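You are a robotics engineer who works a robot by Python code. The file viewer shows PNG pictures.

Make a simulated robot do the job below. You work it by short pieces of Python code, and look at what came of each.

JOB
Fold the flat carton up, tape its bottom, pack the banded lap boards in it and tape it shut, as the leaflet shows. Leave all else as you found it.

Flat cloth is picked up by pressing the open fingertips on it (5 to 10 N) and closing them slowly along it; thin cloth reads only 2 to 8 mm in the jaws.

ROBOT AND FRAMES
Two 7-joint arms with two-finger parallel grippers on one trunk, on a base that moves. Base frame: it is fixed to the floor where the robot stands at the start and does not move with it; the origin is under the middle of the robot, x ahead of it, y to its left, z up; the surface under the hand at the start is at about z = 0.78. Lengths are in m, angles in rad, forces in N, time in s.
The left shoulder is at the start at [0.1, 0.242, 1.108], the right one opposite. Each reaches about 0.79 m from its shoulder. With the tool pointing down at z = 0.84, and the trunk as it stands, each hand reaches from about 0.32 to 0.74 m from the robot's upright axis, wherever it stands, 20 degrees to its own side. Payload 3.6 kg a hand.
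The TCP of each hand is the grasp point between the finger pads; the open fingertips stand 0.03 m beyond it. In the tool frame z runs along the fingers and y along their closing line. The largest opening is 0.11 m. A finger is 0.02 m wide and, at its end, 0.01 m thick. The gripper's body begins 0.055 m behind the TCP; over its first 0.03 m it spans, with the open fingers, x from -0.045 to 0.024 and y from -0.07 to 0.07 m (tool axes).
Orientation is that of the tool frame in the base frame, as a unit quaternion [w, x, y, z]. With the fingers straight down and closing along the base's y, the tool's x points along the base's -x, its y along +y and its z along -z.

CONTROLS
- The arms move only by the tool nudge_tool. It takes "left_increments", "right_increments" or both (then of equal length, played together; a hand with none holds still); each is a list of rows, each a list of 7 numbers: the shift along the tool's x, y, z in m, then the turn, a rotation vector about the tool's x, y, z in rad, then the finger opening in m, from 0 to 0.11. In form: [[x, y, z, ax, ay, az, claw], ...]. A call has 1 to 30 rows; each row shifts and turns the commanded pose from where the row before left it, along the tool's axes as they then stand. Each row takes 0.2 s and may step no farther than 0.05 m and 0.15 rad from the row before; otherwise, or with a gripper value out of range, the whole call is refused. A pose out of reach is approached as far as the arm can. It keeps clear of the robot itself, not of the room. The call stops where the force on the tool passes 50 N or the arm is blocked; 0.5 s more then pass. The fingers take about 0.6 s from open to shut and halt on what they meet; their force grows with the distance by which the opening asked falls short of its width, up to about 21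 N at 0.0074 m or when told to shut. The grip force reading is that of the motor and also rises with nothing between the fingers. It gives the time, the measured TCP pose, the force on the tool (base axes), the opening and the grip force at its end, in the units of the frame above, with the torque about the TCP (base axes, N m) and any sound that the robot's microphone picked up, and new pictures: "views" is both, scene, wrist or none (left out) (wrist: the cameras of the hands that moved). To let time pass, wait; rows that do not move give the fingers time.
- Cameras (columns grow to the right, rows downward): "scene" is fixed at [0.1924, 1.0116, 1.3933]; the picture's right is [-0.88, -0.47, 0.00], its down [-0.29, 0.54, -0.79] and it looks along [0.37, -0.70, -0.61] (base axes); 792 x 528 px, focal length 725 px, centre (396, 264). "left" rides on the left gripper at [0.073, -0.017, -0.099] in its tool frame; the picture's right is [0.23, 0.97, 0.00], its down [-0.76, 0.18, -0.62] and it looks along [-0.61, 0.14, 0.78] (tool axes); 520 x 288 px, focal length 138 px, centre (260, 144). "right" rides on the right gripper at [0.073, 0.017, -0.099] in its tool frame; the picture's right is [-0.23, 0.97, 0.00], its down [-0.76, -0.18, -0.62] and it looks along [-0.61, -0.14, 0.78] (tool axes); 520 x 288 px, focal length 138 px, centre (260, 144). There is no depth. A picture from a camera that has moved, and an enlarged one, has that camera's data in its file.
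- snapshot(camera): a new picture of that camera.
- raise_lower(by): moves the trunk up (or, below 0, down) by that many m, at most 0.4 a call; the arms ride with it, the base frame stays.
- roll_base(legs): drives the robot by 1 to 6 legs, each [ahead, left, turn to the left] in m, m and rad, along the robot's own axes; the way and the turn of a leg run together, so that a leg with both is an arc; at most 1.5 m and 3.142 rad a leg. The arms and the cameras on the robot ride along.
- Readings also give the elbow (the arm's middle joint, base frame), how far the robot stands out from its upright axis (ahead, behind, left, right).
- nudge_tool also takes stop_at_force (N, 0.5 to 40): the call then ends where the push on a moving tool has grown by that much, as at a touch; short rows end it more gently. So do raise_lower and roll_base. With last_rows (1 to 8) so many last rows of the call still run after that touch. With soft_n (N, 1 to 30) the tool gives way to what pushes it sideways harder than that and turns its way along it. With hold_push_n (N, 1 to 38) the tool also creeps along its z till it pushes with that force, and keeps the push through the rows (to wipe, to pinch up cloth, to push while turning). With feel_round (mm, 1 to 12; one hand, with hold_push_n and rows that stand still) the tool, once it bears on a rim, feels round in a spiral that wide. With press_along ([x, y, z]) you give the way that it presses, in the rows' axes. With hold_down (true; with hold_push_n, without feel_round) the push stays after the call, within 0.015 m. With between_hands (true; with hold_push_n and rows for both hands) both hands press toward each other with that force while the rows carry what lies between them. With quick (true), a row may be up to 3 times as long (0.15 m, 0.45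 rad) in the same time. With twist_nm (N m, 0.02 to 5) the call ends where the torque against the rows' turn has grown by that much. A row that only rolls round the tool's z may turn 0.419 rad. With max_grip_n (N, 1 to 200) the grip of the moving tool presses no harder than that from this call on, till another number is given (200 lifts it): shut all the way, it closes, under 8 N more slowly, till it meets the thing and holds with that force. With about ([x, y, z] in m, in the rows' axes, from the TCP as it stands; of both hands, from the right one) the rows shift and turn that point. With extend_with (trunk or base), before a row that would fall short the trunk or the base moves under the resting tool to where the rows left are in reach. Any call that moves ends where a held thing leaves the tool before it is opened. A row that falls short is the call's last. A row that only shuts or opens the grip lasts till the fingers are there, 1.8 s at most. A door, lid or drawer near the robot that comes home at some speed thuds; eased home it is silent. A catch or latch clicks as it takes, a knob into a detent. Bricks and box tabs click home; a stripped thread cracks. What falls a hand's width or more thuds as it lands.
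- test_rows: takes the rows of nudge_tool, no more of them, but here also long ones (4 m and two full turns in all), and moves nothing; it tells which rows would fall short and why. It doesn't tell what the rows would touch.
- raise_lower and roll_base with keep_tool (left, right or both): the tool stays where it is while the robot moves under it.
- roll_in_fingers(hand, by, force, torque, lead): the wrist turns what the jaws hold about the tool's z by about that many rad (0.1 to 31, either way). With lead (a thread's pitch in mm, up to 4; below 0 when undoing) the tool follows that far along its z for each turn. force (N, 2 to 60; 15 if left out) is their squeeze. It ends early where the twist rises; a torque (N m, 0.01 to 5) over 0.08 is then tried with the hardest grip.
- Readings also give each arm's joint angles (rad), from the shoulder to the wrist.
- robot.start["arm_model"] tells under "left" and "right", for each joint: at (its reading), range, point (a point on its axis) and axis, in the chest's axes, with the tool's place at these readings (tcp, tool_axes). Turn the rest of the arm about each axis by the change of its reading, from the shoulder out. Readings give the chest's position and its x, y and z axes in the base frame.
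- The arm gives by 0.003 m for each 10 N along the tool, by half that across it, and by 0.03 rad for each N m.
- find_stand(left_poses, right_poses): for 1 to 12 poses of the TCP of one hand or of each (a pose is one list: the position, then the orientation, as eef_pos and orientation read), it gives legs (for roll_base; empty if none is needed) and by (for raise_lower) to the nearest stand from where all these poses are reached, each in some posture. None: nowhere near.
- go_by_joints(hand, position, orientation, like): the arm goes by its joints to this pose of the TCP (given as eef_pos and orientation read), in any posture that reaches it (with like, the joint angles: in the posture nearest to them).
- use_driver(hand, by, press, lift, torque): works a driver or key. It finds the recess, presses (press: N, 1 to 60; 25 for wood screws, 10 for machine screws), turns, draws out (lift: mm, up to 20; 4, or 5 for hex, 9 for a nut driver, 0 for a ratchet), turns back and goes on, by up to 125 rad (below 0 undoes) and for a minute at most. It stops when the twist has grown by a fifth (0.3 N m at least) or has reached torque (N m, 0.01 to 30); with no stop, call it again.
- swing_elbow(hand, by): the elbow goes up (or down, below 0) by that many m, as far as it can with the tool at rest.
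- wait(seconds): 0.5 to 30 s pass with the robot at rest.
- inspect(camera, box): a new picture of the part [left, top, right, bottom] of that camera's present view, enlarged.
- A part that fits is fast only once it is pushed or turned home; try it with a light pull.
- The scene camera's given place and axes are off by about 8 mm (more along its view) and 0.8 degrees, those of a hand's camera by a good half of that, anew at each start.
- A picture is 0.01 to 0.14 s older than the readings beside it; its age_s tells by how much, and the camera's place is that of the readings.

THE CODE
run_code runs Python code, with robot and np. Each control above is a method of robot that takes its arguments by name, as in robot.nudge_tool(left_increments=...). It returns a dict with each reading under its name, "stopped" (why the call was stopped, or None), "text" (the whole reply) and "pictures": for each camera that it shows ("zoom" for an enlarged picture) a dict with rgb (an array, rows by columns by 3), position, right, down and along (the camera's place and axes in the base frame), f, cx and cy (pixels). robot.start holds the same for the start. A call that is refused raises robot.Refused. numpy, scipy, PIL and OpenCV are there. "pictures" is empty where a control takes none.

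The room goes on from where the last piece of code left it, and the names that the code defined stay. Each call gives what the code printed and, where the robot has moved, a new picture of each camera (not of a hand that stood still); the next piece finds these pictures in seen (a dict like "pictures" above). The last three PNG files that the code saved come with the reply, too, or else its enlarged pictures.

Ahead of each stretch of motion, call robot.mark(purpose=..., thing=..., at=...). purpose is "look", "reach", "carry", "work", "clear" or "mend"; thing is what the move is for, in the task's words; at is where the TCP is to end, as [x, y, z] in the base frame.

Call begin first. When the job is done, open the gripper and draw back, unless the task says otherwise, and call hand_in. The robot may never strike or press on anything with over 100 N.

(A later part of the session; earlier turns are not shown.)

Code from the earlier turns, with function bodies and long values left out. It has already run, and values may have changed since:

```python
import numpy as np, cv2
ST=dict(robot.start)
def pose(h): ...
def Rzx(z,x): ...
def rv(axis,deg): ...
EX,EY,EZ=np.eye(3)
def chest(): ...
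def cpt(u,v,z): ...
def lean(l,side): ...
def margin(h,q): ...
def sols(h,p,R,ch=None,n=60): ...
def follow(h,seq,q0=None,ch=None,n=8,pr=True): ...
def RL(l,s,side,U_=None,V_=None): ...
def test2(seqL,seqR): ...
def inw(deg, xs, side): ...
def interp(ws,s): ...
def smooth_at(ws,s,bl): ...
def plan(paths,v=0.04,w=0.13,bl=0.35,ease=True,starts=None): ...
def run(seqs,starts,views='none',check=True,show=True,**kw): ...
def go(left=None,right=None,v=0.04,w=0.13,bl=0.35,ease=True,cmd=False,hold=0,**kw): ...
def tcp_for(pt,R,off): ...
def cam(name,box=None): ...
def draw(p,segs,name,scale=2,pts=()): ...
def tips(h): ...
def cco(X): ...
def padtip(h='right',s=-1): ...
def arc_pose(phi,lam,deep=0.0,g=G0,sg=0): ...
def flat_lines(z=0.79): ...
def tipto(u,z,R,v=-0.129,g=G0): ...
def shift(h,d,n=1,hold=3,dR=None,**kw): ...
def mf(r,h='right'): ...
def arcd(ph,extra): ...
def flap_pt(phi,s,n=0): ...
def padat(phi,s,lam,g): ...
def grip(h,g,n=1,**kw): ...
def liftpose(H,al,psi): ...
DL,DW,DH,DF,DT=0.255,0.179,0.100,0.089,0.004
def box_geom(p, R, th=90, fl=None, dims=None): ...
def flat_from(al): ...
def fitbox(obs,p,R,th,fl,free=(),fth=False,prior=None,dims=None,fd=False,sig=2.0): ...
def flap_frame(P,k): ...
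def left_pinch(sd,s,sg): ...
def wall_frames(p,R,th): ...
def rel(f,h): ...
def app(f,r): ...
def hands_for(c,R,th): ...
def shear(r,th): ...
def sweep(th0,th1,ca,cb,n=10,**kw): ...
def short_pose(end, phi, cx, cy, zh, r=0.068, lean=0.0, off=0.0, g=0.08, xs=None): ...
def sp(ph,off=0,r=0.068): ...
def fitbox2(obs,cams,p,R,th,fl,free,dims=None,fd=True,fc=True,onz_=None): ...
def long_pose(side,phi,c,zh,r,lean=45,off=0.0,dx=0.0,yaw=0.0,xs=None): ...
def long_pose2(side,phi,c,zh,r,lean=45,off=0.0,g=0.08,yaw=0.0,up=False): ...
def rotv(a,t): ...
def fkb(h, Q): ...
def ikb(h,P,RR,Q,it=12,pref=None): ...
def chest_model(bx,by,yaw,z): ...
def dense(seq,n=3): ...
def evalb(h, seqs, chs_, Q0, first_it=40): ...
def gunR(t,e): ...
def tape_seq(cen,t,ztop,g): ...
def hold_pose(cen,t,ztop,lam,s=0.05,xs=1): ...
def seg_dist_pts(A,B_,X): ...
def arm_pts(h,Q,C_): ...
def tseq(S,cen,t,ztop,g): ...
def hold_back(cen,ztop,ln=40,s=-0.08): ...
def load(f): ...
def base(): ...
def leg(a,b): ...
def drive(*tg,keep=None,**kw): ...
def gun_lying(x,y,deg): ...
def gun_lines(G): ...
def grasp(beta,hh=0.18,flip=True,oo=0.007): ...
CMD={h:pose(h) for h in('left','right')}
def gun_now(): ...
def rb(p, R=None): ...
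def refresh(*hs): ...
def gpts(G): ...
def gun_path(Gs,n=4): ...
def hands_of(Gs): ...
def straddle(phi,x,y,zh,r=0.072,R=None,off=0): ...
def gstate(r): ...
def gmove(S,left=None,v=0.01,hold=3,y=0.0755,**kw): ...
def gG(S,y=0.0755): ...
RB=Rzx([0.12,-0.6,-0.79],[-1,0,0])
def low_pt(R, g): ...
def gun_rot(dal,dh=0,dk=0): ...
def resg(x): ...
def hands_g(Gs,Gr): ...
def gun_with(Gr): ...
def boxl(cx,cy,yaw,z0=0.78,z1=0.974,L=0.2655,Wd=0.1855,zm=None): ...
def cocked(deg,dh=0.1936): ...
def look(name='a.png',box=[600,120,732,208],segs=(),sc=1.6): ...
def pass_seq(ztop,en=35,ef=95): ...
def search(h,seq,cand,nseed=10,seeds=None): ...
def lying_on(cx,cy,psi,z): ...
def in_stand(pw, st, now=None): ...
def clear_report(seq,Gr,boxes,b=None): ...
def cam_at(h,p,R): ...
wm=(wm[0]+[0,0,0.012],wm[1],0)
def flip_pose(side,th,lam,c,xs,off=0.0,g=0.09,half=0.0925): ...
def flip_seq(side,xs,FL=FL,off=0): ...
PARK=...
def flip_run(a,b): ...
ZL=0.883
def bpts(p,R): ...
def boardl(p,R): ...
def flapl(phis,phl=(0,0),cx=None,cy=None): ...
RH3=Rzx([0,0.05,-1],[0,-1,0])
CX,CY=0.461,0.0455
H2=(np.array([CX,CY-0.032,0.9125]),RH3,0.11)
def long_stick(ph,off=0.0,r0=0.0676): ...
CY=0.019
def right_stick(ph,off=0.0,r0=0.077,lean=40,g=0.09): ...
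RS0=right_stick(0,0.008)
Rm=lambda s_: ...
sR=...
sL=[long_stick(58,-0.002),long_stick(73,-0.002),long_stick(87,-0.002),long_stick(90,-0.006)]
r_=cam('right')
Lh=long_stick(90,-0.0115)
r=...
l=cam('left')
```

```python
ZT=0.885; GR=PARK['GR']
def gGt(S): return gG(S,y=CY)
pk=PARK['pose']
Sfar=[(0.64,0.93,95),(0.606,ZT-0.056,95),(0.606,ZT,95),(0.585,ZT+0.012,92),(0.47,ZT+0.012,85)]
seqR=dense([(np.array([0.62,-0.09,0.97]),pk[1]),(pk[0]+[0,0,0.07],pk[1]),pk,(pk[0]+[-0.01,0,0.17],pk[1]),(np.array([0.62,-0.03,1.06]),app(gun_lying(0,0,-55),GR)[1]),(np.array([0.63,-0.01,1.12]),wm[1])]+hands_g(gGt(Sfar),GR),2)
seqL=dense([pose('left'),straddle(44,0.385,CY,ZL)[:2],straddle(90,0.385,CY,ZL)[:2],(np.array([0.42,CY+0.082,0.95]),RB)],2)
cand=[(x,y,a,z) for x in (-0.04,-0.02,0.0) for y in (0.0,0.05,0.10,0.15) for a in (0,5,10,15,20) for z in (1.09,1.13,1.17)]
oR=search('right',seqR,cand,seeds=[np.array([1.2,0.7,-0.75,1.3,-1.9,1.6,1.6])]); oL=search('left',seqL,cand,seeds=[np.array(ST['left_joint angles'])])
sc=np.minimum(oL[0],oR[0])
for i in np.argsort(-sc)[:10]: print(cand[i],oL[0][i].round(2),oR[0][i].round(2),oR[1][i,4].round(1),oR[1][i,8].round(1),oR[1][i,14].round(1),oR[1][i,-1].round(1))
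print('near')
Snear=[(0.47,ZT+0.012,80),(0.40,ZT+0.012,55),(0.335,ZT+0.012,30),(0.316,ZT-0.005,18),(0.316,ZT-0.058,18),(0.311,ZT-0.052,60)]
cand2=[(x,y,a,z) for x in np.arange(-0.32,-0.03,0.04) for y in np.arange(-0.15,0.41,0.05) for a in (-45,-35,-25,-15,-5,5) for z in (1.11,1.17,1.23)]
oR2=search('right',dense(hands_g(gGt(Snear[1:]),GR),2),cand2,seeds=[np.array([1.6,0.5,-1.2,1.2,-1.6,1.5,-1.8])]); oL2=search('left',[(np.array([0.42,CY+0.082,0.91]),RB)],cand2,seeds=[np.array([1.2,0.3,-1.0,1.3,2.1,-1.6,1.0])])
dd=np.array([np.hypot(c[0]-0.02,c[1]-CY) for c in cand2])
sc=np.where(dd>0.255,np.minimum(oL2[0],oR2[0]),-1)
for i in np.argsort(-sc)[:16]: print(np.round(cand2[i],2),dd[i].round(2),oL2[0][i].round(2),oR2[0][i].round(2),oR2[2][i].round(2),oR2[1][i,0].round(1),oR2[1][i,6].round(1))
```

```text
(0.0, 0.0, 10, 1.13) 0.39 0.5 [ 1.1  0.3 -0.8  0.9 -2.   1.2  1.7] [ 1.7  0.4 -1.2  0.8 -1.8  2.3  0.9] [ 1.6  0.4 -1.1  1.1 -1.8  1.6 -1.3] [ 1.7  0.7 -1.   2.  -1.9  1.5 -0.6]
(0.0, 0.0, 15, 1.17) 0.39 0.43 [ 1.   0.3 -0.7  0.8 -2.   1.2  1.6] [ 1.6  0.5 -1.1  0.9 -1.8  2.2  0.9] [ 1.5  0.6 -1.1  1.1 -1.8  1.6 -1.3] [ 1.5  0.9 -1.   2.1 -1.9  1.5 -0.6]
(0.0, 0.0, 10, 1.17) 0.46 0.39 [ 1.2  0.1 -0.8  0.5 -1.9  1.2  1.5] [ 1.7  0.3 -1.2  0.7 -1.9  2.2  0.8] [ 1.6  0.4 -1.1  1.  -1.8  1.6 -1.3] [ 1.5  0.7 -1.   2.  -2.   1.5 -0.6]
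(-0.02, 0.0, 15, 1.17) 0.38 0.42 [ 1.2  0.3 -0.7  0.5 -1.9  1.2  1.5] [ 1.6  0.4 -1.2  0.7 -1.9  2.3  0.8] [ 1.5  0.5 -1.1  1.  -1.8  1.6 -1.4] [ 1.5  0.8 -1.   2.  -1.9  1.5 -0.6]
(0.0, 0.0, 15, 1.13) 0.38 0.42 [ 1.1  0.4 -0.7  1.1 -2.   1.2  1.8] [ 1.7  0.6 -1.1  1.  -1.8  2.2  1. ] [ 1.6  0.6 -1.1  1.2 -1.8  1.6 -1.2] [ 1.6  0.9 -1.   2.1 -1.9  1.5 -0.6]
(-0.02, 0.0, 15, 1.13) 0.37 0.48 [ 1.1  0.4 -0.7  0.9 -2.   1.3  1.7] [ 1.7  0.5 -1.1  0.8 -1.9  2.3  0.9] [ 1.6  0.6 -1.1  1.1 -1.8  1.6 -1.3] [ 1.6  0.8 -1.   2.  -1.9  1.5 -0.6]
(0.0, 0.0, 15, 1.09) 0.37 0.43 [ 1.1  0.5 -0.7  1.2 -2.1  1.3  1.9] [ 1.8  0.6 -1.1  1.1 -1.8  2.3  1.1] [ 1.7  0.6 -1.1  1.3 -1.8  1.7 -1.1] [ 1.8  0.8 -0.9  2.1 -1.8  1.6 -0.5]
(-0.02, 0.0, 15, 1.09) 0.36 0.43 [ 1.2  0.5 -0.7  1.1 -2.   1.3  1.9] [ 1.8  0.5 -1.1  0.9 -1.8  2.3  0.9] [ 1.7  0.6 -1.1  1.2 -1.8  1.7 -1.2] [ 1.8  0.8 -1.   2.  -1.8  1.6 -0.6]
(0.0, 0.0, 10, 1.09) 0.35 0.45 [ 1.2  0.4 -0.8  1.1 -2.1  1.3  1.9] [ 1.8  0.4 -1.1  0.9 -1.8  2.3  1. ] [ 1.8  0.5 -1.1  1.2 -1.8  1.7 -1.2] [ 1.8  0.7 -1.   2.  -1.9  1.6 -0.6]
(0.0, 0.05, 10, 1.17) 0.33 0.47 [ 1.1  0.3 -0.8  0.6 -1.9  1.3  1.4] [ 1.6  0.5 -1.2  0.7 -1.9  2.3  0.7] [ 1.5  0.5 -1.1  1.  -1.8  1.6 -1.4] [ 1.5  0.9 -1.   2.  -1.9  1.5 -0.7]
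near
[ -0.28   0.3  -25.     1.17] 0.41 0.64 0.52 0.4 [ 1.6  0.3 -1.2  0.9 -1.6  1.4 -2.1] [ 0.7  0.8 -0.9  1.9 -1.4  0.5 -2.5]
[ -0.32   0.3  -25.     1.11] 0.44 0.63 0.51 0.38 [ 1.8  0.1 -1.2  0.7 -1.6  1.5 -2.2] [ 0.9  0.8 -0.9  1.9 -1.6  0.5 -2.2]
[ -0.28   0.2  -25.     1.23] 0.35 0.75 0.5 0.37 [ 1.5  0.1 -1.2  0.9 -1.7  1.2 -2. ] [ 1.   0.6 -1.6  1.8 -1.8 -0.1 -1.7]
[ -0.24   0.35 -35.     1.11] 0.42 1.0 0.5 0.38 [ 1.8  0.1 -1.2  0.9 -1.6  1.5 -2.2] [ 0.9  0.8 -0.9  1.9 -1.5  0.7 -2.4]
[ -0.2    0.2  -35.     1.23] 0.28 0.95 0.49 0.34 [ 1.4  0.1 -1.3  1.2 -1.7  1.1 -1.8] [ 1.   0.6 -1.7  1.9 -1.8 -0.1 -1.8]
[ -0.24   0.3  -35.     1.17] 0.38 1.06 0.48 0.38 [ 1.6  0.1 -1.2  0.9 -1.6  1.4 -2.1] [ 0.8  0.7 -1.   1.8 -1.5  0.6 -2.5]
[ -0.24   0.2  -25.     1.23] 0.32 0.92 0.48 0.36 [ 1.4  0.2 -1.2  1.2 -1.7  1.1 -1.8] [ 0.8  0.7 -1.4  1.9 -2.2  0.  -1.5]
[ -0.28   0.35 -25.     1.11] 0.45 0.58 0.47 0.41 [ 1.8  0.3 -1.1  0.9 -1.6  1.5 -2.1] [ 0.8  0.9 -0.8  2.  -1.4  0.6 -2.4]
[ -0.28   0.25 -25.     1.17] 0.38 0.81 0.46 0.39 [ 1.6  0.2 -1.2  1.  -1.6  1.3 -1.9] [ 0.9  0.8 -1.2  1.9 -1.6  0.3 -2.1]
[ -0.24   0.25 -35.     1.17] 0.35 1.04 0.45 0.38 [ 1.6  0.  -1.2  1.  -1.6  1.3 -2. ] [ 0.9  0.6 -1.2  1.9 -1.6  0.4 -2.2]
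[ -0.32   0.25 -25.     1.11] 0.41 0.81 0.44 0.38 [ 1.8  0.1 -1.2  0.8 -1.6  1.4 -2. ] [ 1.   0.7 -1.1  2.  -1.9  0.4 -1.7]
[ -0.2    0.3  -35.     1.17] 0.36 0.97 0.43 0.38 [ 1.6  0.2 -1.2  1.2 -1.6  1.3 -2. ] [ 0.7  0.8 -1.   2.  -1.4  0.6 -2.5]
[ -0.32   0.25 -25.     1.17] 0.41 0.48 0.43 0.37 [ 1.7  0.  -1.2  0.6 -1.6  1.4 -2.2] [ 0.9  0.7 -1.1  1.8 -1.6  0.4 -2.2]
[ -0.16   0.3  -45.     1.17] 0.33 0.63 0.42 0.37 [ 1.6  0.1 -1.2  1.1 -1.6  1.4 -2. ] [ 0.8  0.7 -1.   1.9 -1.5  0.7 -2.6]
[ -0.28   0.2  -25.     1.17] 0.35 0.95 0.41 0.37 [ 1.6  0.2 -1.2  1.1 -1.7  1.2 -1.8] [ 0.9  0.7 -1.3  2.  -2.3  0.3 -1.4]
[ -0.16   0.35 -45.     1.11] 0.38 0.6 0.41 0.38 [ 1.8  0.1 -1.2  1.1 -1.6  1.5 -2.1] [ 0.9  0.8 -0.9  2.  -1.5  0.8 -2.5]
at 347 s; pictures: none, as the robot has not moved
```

```python
robot.mark(purpose='reach',thing='both long top flaps with the left hand, the tape gun with the right',at=[float(x) for x in straddle(90,0.385,CY,ZL)[0]])
S0_=straddle(38,0.385,CY,ZL,off=0.014); print(S0_)
for h in('left','right'): CMD[h]=pose(h)
sL=[(np.array([0.452,CY+0.075,0.955]),CMD['left'][1],0.0),(np.array([0.42,CY+0.055,1.0]),interp([(*CMD['left'],0),S0_],0.5)[1],0.06),S0_]
Rv_=interp([(*CMD['right'],0),(*pk,0)],0.6)[1]
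sR=[(np.array([0.463,-0.055,0.965]),CMD['right'][1],0.08),(np.array([0.50,-0.10,0.995]),Rv_,0.06),(np.array([0.57,-0.11,0.99]),pk[1],0.048)]
r=go(left=sL,right=sR,cmd=True,v=0.03)
if r and not r['stopped']:
    r=drive((0.0,0.03,12),keep='both')
    l=cam('left'); draw(l,flapl((90,90),(44,44))[2:],'l.png',2.2)
    q=look('a.png',[400,30,700,285],flapl((90,90),(44,44))[2:]+boxl(CX,CY,0,z1=0.884),1.4)
```

```text
(array([0.3788, 0.019 , 0.9867]), array([[-0.9781,  0.    ,  0.2079],
       [ 0.    ,  1.    ,  0.    ],
       [-0.2079,  0.    , -0.9781]]), np.float64(0.09564883358195898))
t 349.5 stopped: None
  left [0.3808 0.0174 0.9822] z [ 0.205  0.018 -0.979] x [-0.979  0.002 -0.205] F [0.9, -0.4, -0.2] T [0.0, 0.01, -0.03] gap 0.0958 0.1 q [ 1.55 -0.14 -1.42  1.57  1.96 -2.21  2.35]
  right [ 0.5704 -0.1094  0.9872] z [ 0.127  0.733 -0.668] x [-0.119 -0.657 -0.744] F [-0.4, -0.2, 0.5] T [0.03, -0.03, 0.01] gap 0.048 0.1 q [ 1.13  0.8  -0.74  1.33 -1.84  1.62  1.65]
  * left joints allow a turn about the tool's z of [5.585, -0.698]
  * right joints allow a turn about the tool's z of [1.396, -4.538]
  * stops so far 1
   err left [ 2.  -1.6 -4.5] mm [1.  0.2 0.1] deg; rows 10
   err right [ 0.4  0.6 -2.8] mm [-0.1  0.3 -0.2] deg; rows 10
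t 352.1 stopped: None
  left [0.381  0.0195 0.9807] z [ 0.199  0.016 -0.98 ] x [-0.98  -0.002 -0.199] F [0.0, -1.0, 0.4] T [-0.02, 0.02, 0.01] gap 0.0958 0.0 q [ 1.54 -0.05 -1.44  1.82  2.01 -2.22  2.38]
  right [ 0.5704 -0.1069  0.9849] z [ 0.131  0.733 -0.668] x [-0.113 -0.658 -0.744] F [0.5, 0.3, -0.1] T [0.02, 0.0, -0.03] gap 0.048 0.1 q [ 0.86  0.97 -0.56  1.75 -1.86  1.43  2.  ]
  * stops so far 1
base [0.0003 0.0302] 12.1
at 352 s; pictures: scene, right, left, l.png, a.png
```

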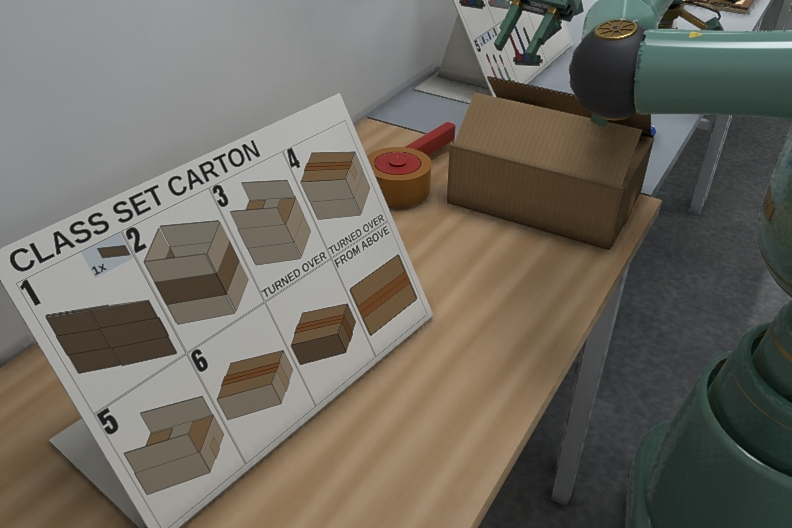

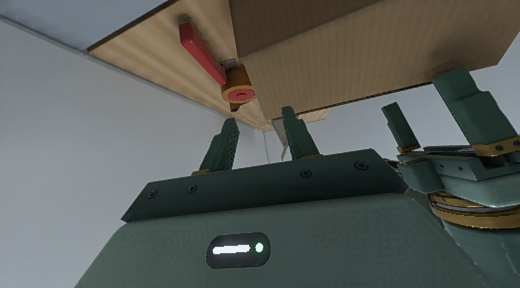

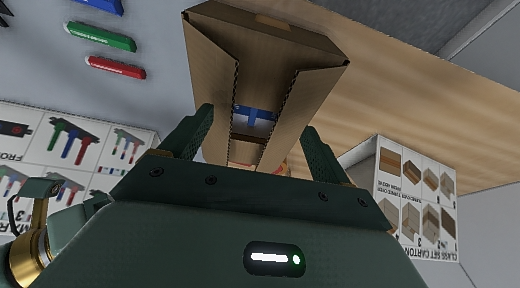

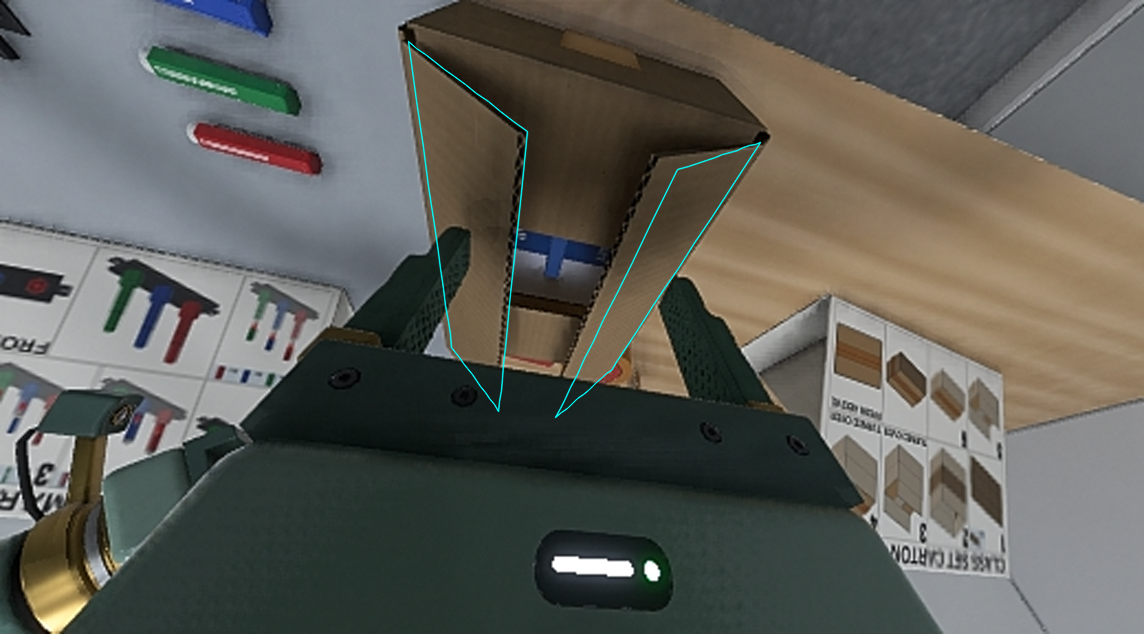

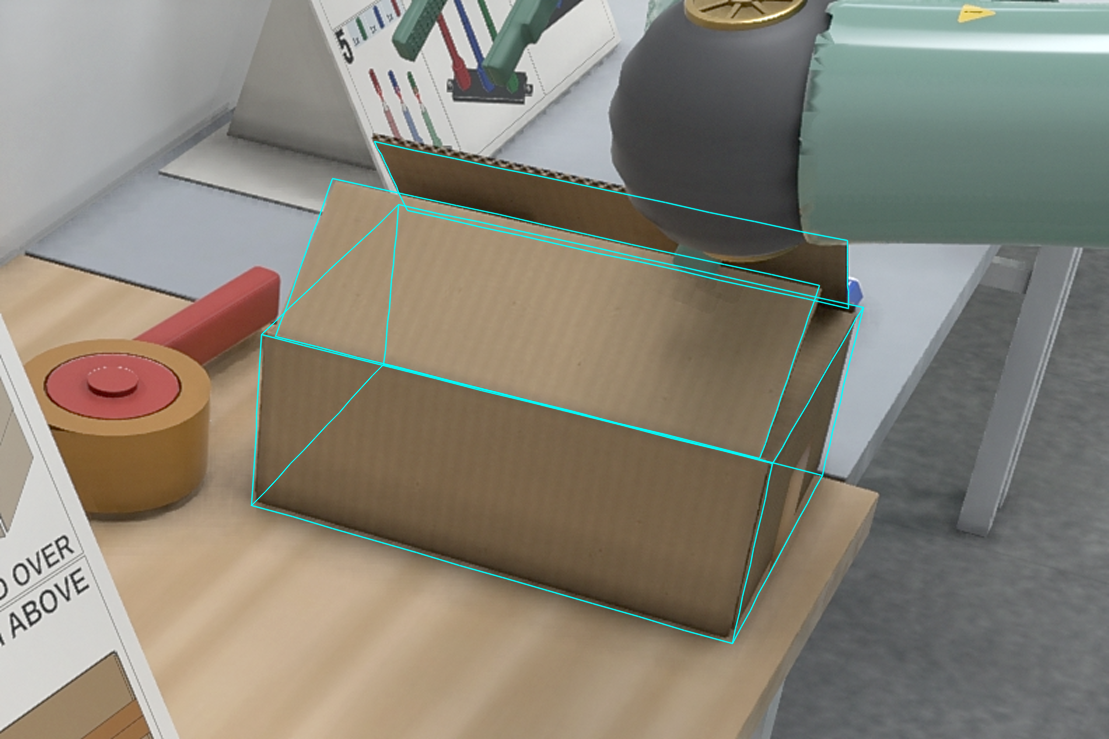

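```python
CY=0.018
for h in('left','right'): CMD[h]=pose(h)
robot.mark(purpose='work',thing='hold both long top flaps shut; reach for the tape gun',at=[float(x) for x in straddle(90,0.385,CY,ZL)[0]])
sL=[straddle(46,0.385,CY,ZL,off=0.001),straddle(60,0.385,CY,ZL,off=-0.003),straddle(75,0.385,CY,ZL,off=-0.005),straddle(90,0.385,CY,ZL,off=-0.012)]
sR=[(np.array([0.63,-0.08,0.975]),pk[1],0.048),(np.array([0.672,-0.03,0.935]),pk[1],0.048),(pk[0]+[0,-0.003,0.085],pk[1],0.048),(pk[0]+[0,0,0.06],pk[1],0.048)]
r=go(left=sL,right=sR,cmd=True,v=0.014,bl=0.3,hold=2)
r_=cam('right'); draw(r_,gun_lines(PARK['G'])+boxl(CX,CY,0,z1=0.885),'r.png',2.2)
q=look('a.png',[340,30,700,285],gun_lines(PARK['G'])+boxl(CX,CY,0,z1=0.885),1.4)
```

```text
t 357.7 stopped: None
  left [0.3782 0.0183 0.9154] z [ 0.209 -0.004 -0.978] x [-0.978  0.002 -0.209] F [-1.6, -1.1, 25.6] T [0.1, 0.15, 0.03] gap 0.035 0.0 q [ 1.36 -0.03 -1.49  1.8   1.76 -2.15  2.29]
  right [0.6851 0.0196 0.8717] z [ 0.126  0.732 -0.669] x [-0.112 -0.66  -0.743] F [0.4, -1.5, 0.0] T [0.0, 0.01, 0.0] gap 0.048 0.0 q [ 1.13  0.38 -0.78  0.86 -1.96  1.3   1.66]
  * left_mean force [-0.94, -0.81, 26.7]
  * right_mean force [0.21, -0.04, 0.04]
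  * left joints allow a turn about the tool's z of [5.411, -0.698]
  * right joints allow a turn about the tool's z of [1.396, -4.712]
  * stops so far 1
   err left [-0.6  0.3  9.9] mm [-0.2 -0.1 -0.1] deg; rows 20
   err right [ 0.2 -1.8  1. ] mm [-0.3  0.1  0.1] deg; rows 20
at 358 s; pictures: scene, right, left, r.png, a.png
```

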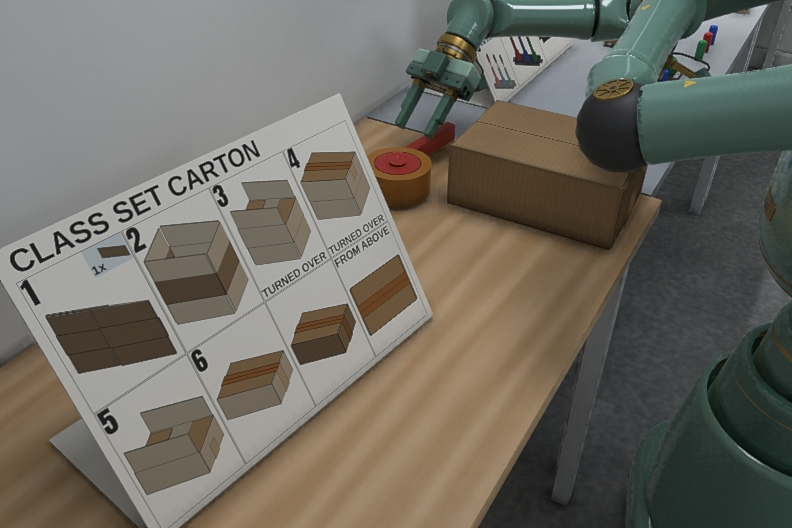

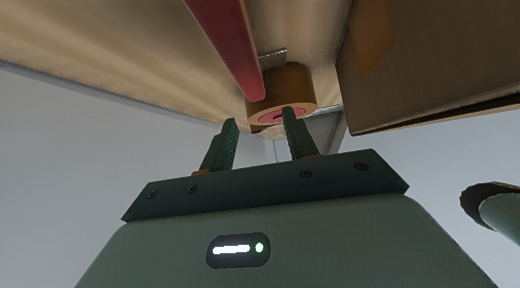

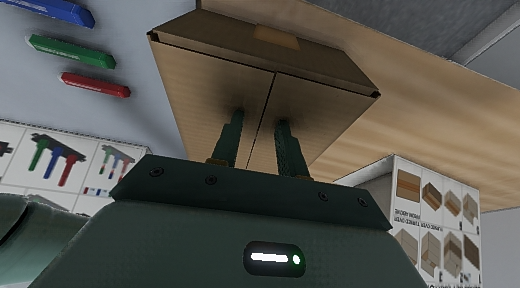

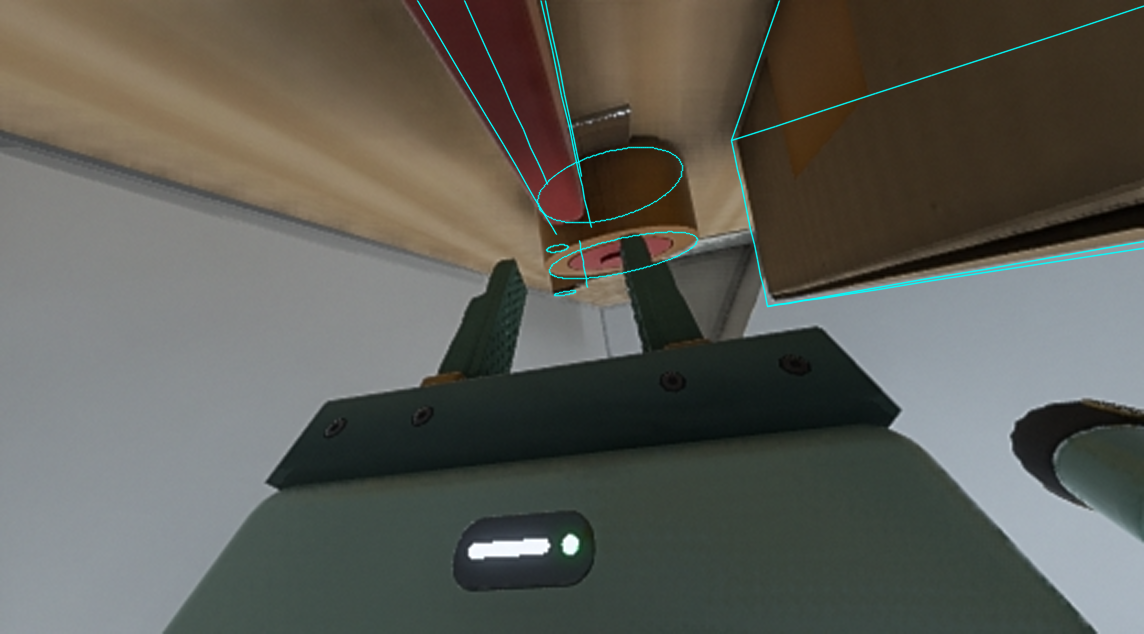

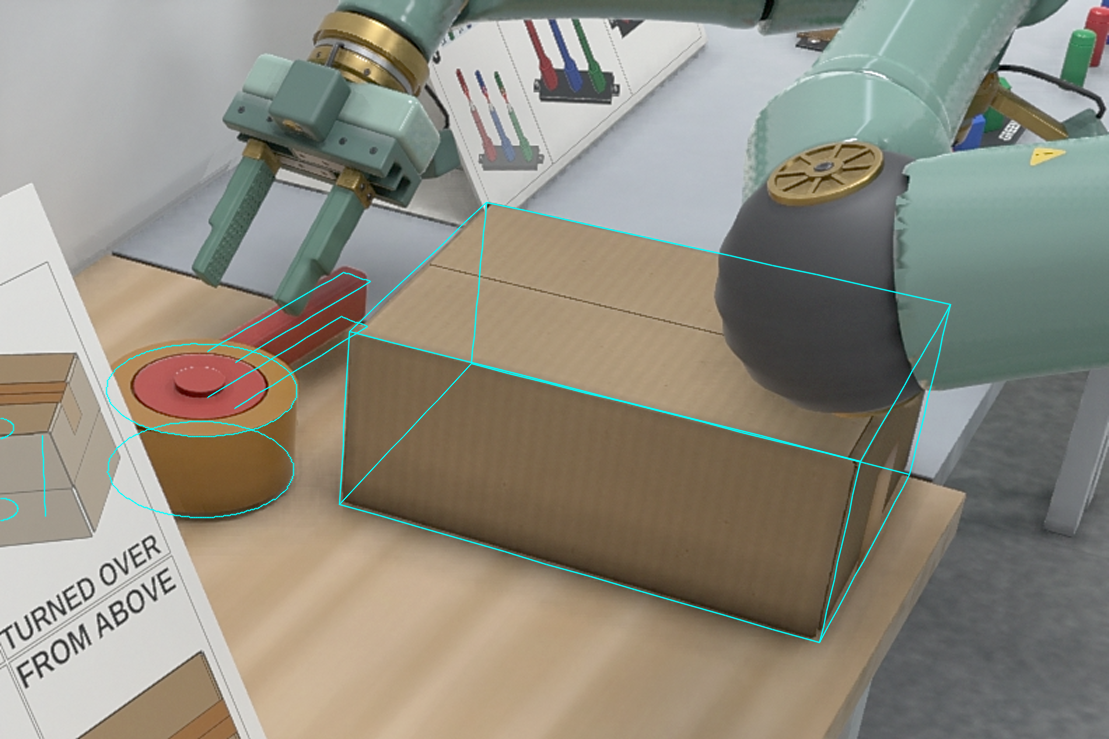

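```python
robot.mark(purpose='reach',thing='tape gun',at=[float(x) for x in pk[0]])
SH=straddle(90,0.385,CY,ZL,off=-0.0085)
r=go(left=[SH],right=[(pk[0]+[0.0005,0.001,0.0005],pk[1],0.048)],cmd=True,v=0.018,hold=1)
if r and not r['stopped']:
    r=grip('right',0.0,n=2); GR=rel((PARK['G'][0]*[1,1,0]+[0,0,0.809],PARK['G'][1]),pose('right')); print(GR)
```

```text
t 359.4 stopped: None
  left [0.3781 0.0186 0.9155] z [ 0.211 -0.004 -0.978] x [-0.978  0.004 -0.211] F [-1.1, -0.2, 16.2] T [0.05, 0.07, 0.03] gap 0.0354 3.1 q [ 1.35 -0.03 -1.48  1.81  1.76 -2.17  2.29]
  right [0.6859 0.0219 0.8106] z [ 0.126  0.734 -0.667] x [-0.112 -0.658 -0.745] F [0.2, 0.1, 0.4] T [0.02, -0.03, 0.03] gap 0.048 0.1 q [ 1.12  0.27 -0.76  0.59 -1.89  1.23  1.45]
  * left joints allow a turn about the tool's z of [5.411, -0.698]
  * right joints allow a turn about the tool's z of [1.571, -4.363]
  * stops so far 1
   err left [-0.7  0.6  6.5] mm [-0.2 -0.2 -0.3] deg; rows 6
   err right [ 0.5 -0.5 -0.6] mm [-0.1  0.   0.1] deg; rows 6
t 360.2 stopped: None
  left [0.3781 0.0186 0.9155] z [ 0.211 -0.002 -0.978] x [-0.978  0.004 -0.211] F [-1.9, -1.2, 16.3] T [0.03, 0.11, 0.03] gap 0.0354 3.3 q [ 1.35 -0.03 -1.48  1.81  1.76 -2.17  2.29]
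  right [0.686  0.0219 0.8109] z [ 0.123  0.734 -0.668] x [-0.11  -0.659 -0.744] F [0.5, -1.3, -1.0] T [-0.03, 0.02, 0.08] gap 0.0218 20.8 q [ 1.12  0.27 -0.76  0.58 -1.89  1.24  1.45]
  * left_mean force [-0.98, -0.96, 15.94]
  * right_mean force [-0.52, 0.01, -0.1]
  * right joints allow a turn about the tool's z of [1.571, -4.363]
  * stops so far 1
(array([0.0299, 0.1996, 0.0022]), array([[-0.0073,  0.9999,  0.0076],
       [ 0.6694,  0.0105, -0.7428],
       [-0.7429, -0.0003, -0.6694]]))
at 360 s; pictures: scene, right
```

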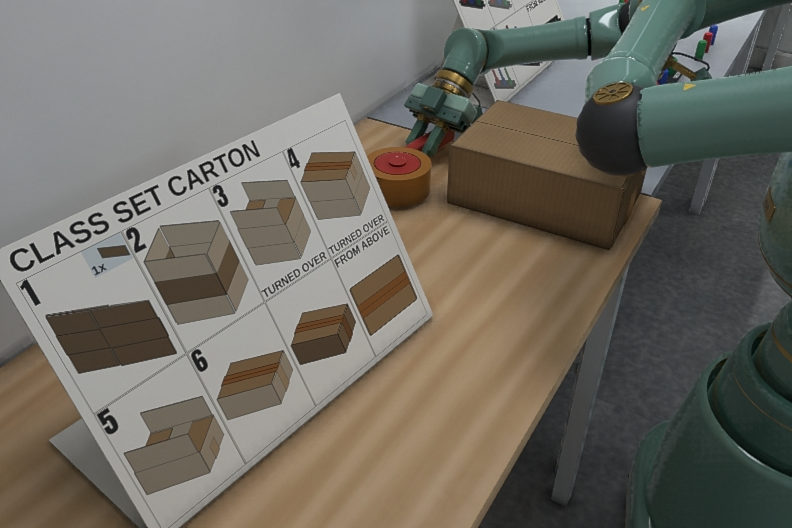

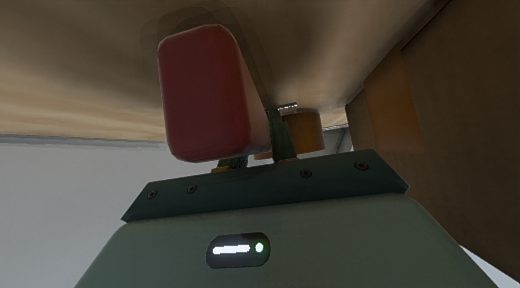

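```python
CMD['right']=pose('right'); p0,R0=pose('right')
wf=app(gGt([(0.635,0.905,95)])[0],GR); wg=app(gGt([(0.618,ZT-0.056,95)])[0],GR)
def spin(R,deg): return R@rv(EZ,deg)
for sg_ in(1,-1): print(sg_,spin(R0,sg_*90)[:,0].round(2))
sgn=1 if spin(R0,90)[0,0]>0 else -1
Rmid=interp([(p0,spin(R0,sgn*90),0),(p0,spin(wf[1],-sgn*90),0)],0.5)[1]
seq=[(p0+[0,0,0.10],R0,0),(np.array([0.68,0.0,1.01]),interp([(p0,R0,0),(p0,Rmid,0)],0.3)[1],0),(np.array([0.672,0.0,1.075]),Rmid,0),(np.array([0.675,0.012,1.11]),interp([(p0,Rmid,0),(*wf,0)],0.6)[1],0),(*wf,0),(*wg,0)]
BOX={'box':([0.328,-0.075,0.78],[0.594,0.111,0.886]),'lhand':([0.27,-0.055,0.885],[0.435,0.3,1.25]),'leaf':([0.49,0.37,0.78],[0.8,0.8,1.1])}
clear_report([CMD['right']]+seq,GR,BOX); follow('right',seq); tt=test2(None,seq)
```

```text
1 [-0.99  0.17 -0.  ]
-1 [ 0.99 -0.17  0.  ]
{'chest': 0.516, 'zmin': 0.784, 'box': 0.012, 'lhand': 0.078, 'leaf': 0.145}
   [ 1.18  0.41 -0.8   0.94 -1.97  1.35  1.74] err 0.000 elbow [ 0.4   -0.24   1.035]
   [ 1.33  0.53 -0.85  1.09 -1.93  1.52  1.35] err 0.000 elbow [ 0.411 -0.271  1.08 ]
   [ 1.52  0.55 -0.98  1.06 -1.87  1.65  0.25] err 0.000 elbow [ 0.423 -0.271  1.13 ]
   [ 1.67  0.47 -1.08  0.88 -1.81  1.76 -0.81] err 0.000 elbow [ 0.431 -0.244  1.167]
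   [ 1.71  0.4  -1.16  0.75 -1.79  1.8  -1.53] err 0.000 elbow [ 0.434 -0.224  1.177]
   [ 1.52  0.49 -1.11  0.96 -1.79  1.64 -1.43] err 0.000 elbow [ 0.426 -0.252  1.125]
every row is in reach
at 360 s; pictures: scene
```

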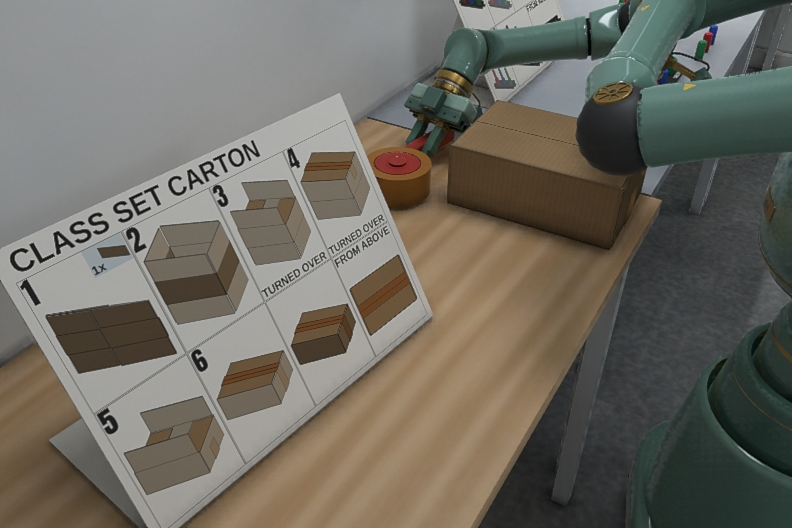

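```python
robot.mark(purpose='carry',thing='tape gun to the far end wall of the carton',at=[float(x) for x in wg[0]])
r=go(right=seq,cmd=True,v=0.035,w=0.13,hold=1,show=False); gstate(r)
q=look('a.png',[370,20,570,220],gun_lines(gun_now())+boxl(CX,CY,0,z1=0.885),1.4)
```

```text
t 367.4 None | roller [0.6173 0.0182 0.8298] e 95.3 F [ 0.1 -0.1  0.9] T [0.01 0.03 0.  ] gap 0.0218 | left [0.3782 0.0186 0.9155] [-2.4 -0.7 16.4] []
at 367 s; pictures: scene, right, a.png
```

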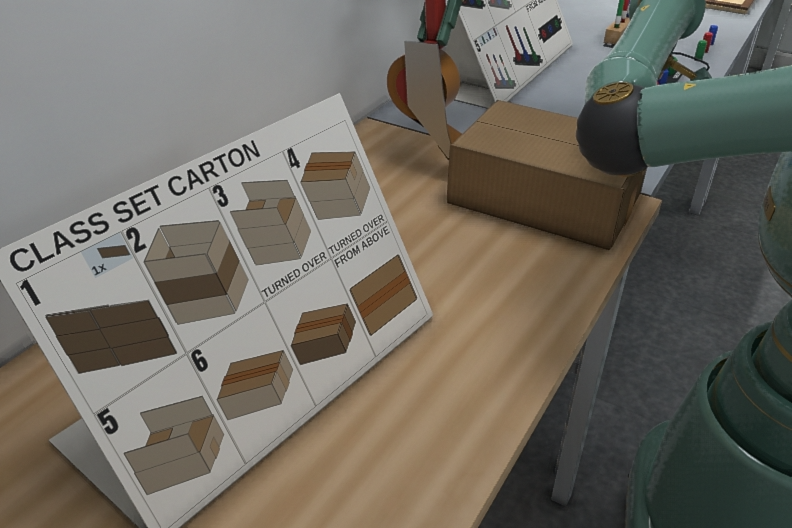

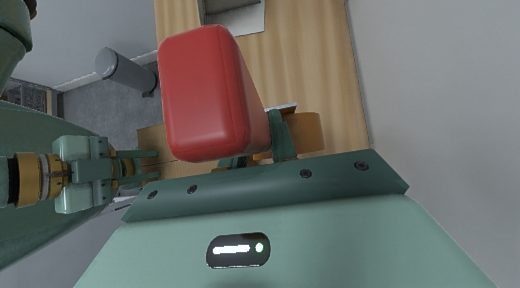

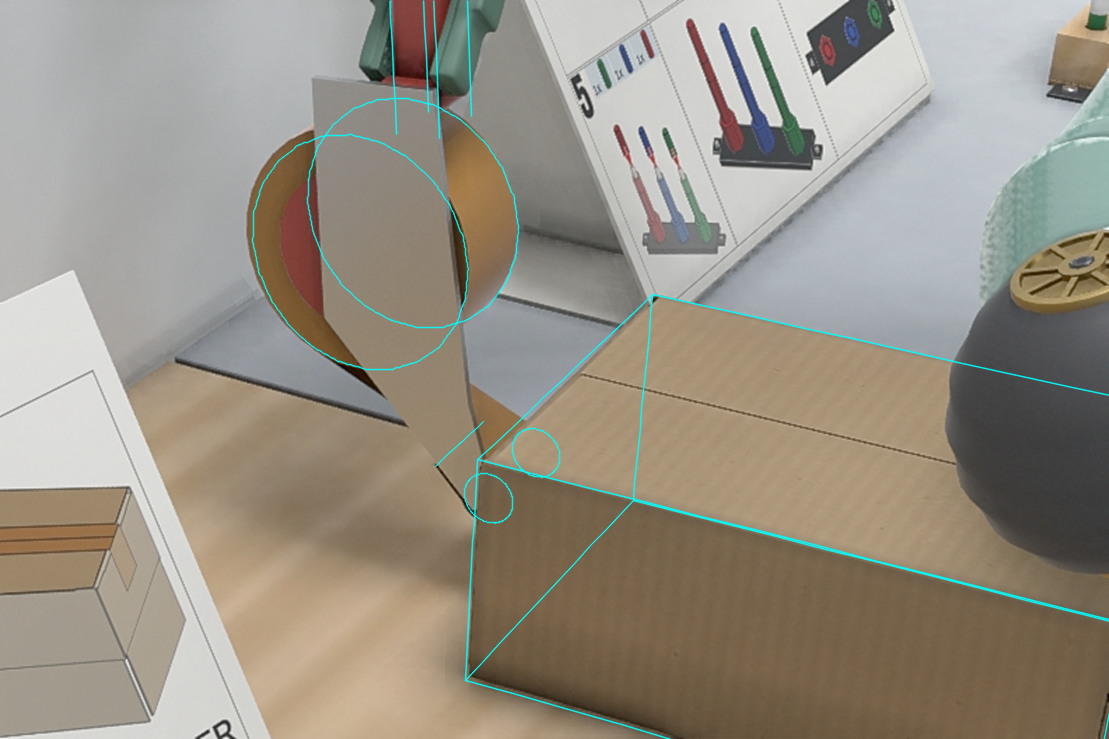

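```python
robot.mark(purpose='work',thing='tape the top: far leg, seam, near leg',at=[0.125,CY,0.9])
r=gmove([(0.602,0.829,95),(0.592,0.829,95.5)],v=0.005,hold=2,y=CY); print(r['right_ft_torque'], r.get('heard'))
Fx=r['right_mean force'][0]; x1=0.592-float(np.clip((5.6-Fx)*0.002,0,0.006))-0.002; print(x1)
r=gmove([(x1,0.830,96.3),(x1,0.839,96.5)],v=0.003,hold=0,y=CY); print(r['right_ft_torque'], r.get('heard'))
r=gmove([(x1-0.002,0.846,96.8),(x1-0.0035,0.858,97)],v=0.004,hold=0,y=CY); print(r['right_ft_torque'], r.get('heard'))
```

```text
t 369.3 None | roller [0.5997 0.0186 0.8297] e 93.7 F [5.5 0.3 0.5] T [ 0.07 -0.96 -0.09] gap 0.0226 | left [0.3783 0.0186 0.9155] [-2.9 -0.3 17.2] [('heard', 'rip')]
[0.06, -0.91, -0.09] rip
0.5898599999999999
t 370.6 None | roller [0.5974 0.0171 0.8387] e 94.6 F [4.9 0.1 0.4] T [ 0.   -0.93 -0.04] gap 0.023 | left [0.3783 0.0186 0.9155] [-2.3  0.1 17.1] [('heard', 'snap, rip')]
[-0.01, -0.88, -0.04] snap, rip
t 372.1 None | roller [0.5965 0.017  0.8571] e 94.9 F [5. 0. 0.] T [-0.   -0.97 -0.09] gap 0.0232 | left [0.3783 0.0186 0.9155] [-3.2  0.3 17.7] [('heard', 'rip')]
[-0.01, -0.92, -0.09] rip
at 372 s; pictures: scene, right
```

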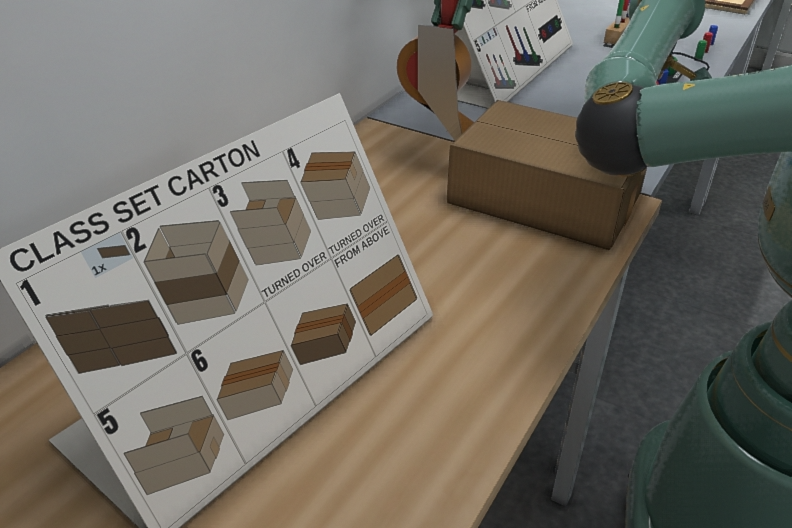

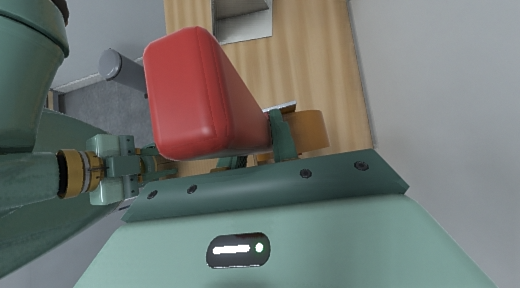

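```python
r=gmove([(0.5855,0.866,97),(0.5855,0.877,97),(0.589,0.887,96.5),(0.590,0.8925,96),(0.584,0.893,95),(0.566,0.893,94)],v=0.005,hold=1,y=CY); print(r['right_ft_torque'], r.get('heard'))
q=look('a.png',[420,60,570,160],gun_lines(gun_now())[:2],1.4)
```

```text
t 375.5 None | roller [0.5779 0.0209 0.8965] e 91.6 F [6.6 0.4 6.5] T [ 0.27 -1.19 -0.06] gap 0.025 | left [0.3782 0.0187 0.9155] [-1.3 -1.4 17.3] [('heard', 'rip')]
[0.26, -1.12, -0.06] rip
at 375 s; pictures: scene, right, a.png
```

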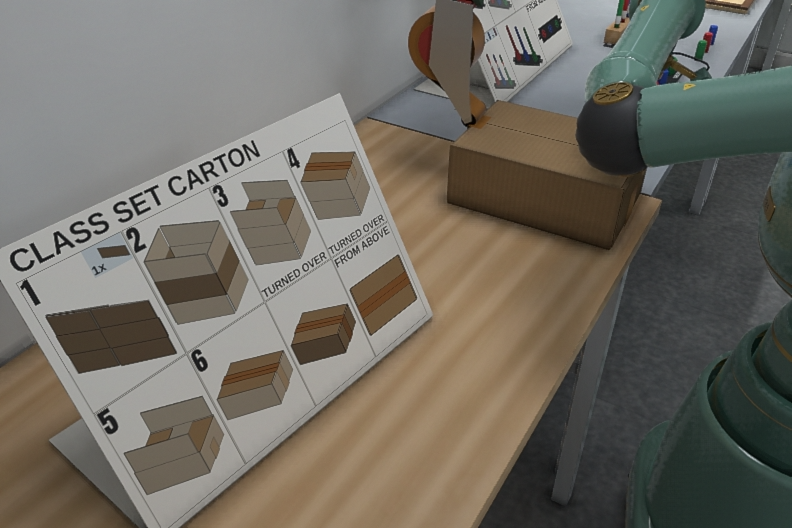

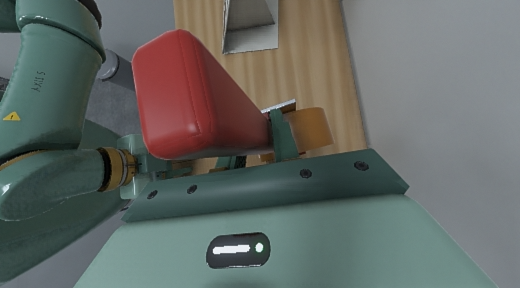

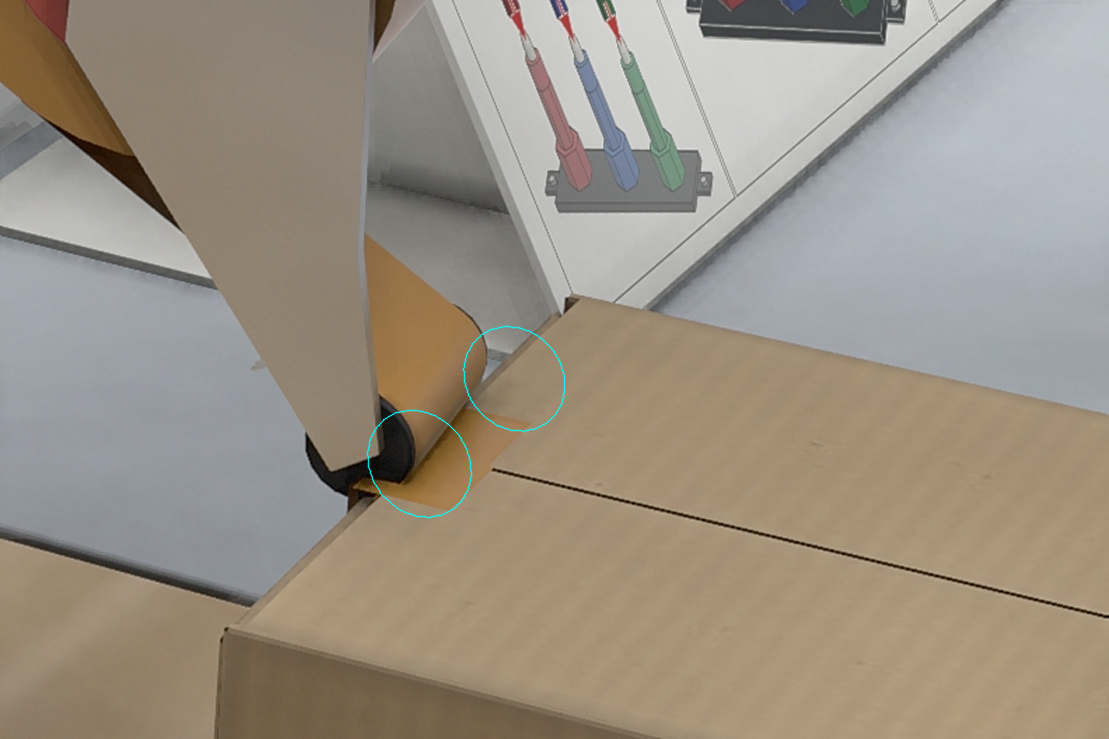

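```python
r=gmove([(0.584,0.8965,95),(0.583,0.901,94),(0.576,0.899,93),(0.572,0.8935,92)],v=0.005,hold=2,y=CY); print(r['right_ft_torque'], r.get('heard'))
q=look('a.png',[420,60,570,160],gun_lines(gun_now())[:2],1.4)
```

```text
t 378.1 None | roller [0.5701 0.019  0.8986] e 92.3 F [0.6 0.3 8.7] T [0.02 0.26 0.04] gap 0.0219 | left [0.3781 0.0187 0.9155] [-0.6 -0.8 16.6] []
[0.01, 0.32, 0.04] None
at 378 s; pictures: scene, right, a.png
```

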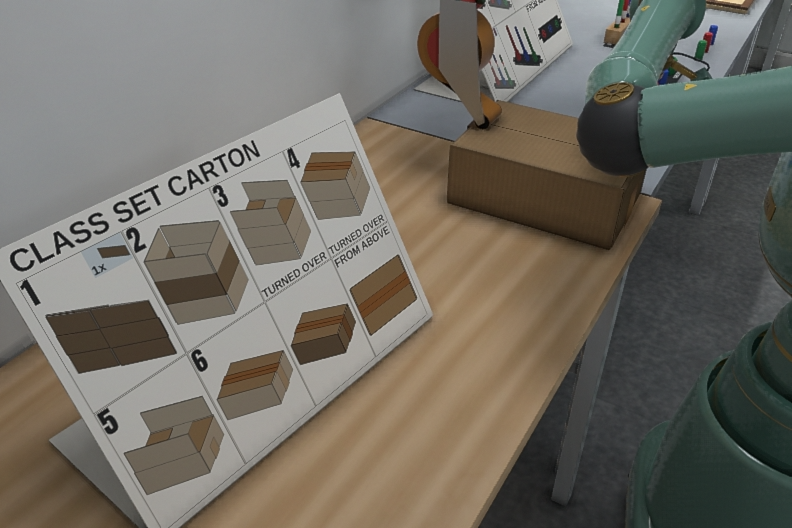

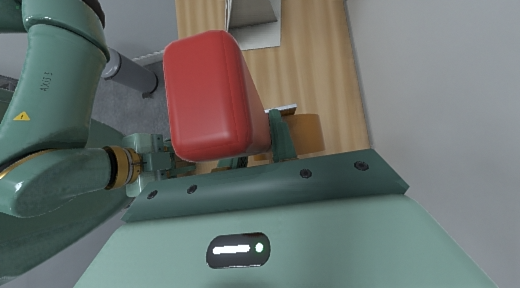

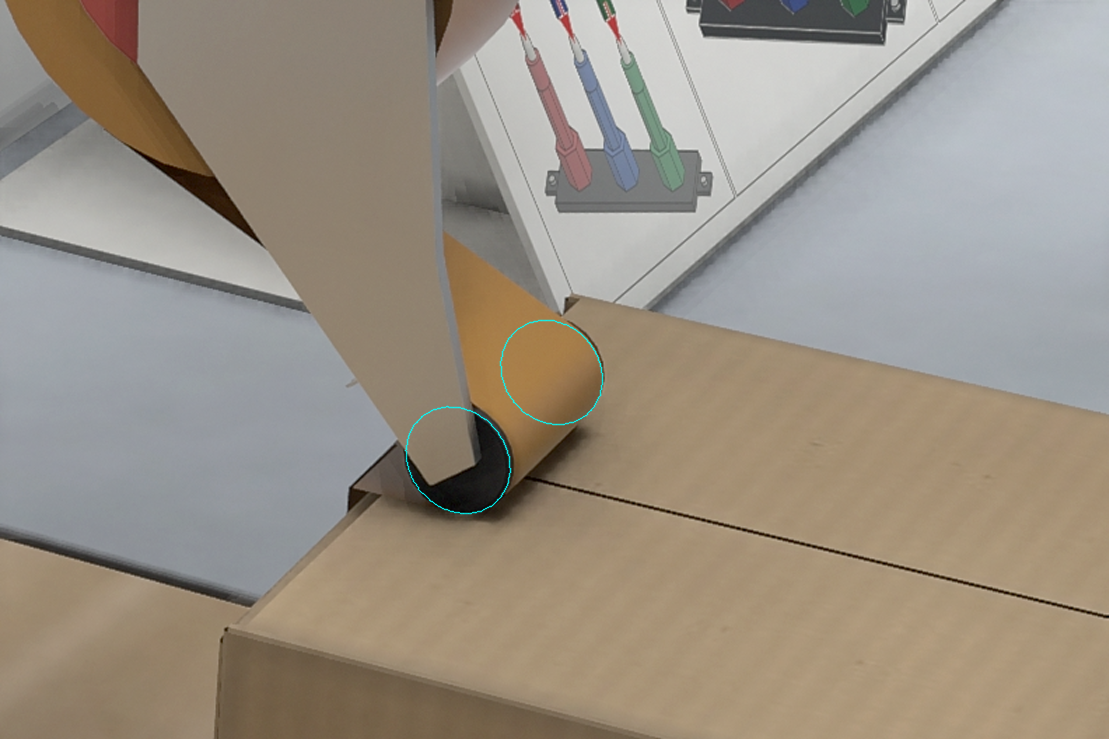

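```python
r=gmove([(0.472,0.8935,92)],v=0.012,hold=1,y=CY); print(r['right_ft_torque'], r.get('heard'))
q=look('a.png',[430,60,620,186],(),1.4)
```

```text
t 380.4 None | roller [0.4703 0.0178 0.8978] e 92.0 F [ 0.3 -0.6  9.5] T [0.03 0.14 0.01] gap 0.0219 | left [0.3781 0.0187 0.9155] [-1.   0.  16.5] [('heard', 'rip, rip')]
[0.02, 0.2, 0.01] rip, rip
at 380 s; pictures: scene, right, a.png
```

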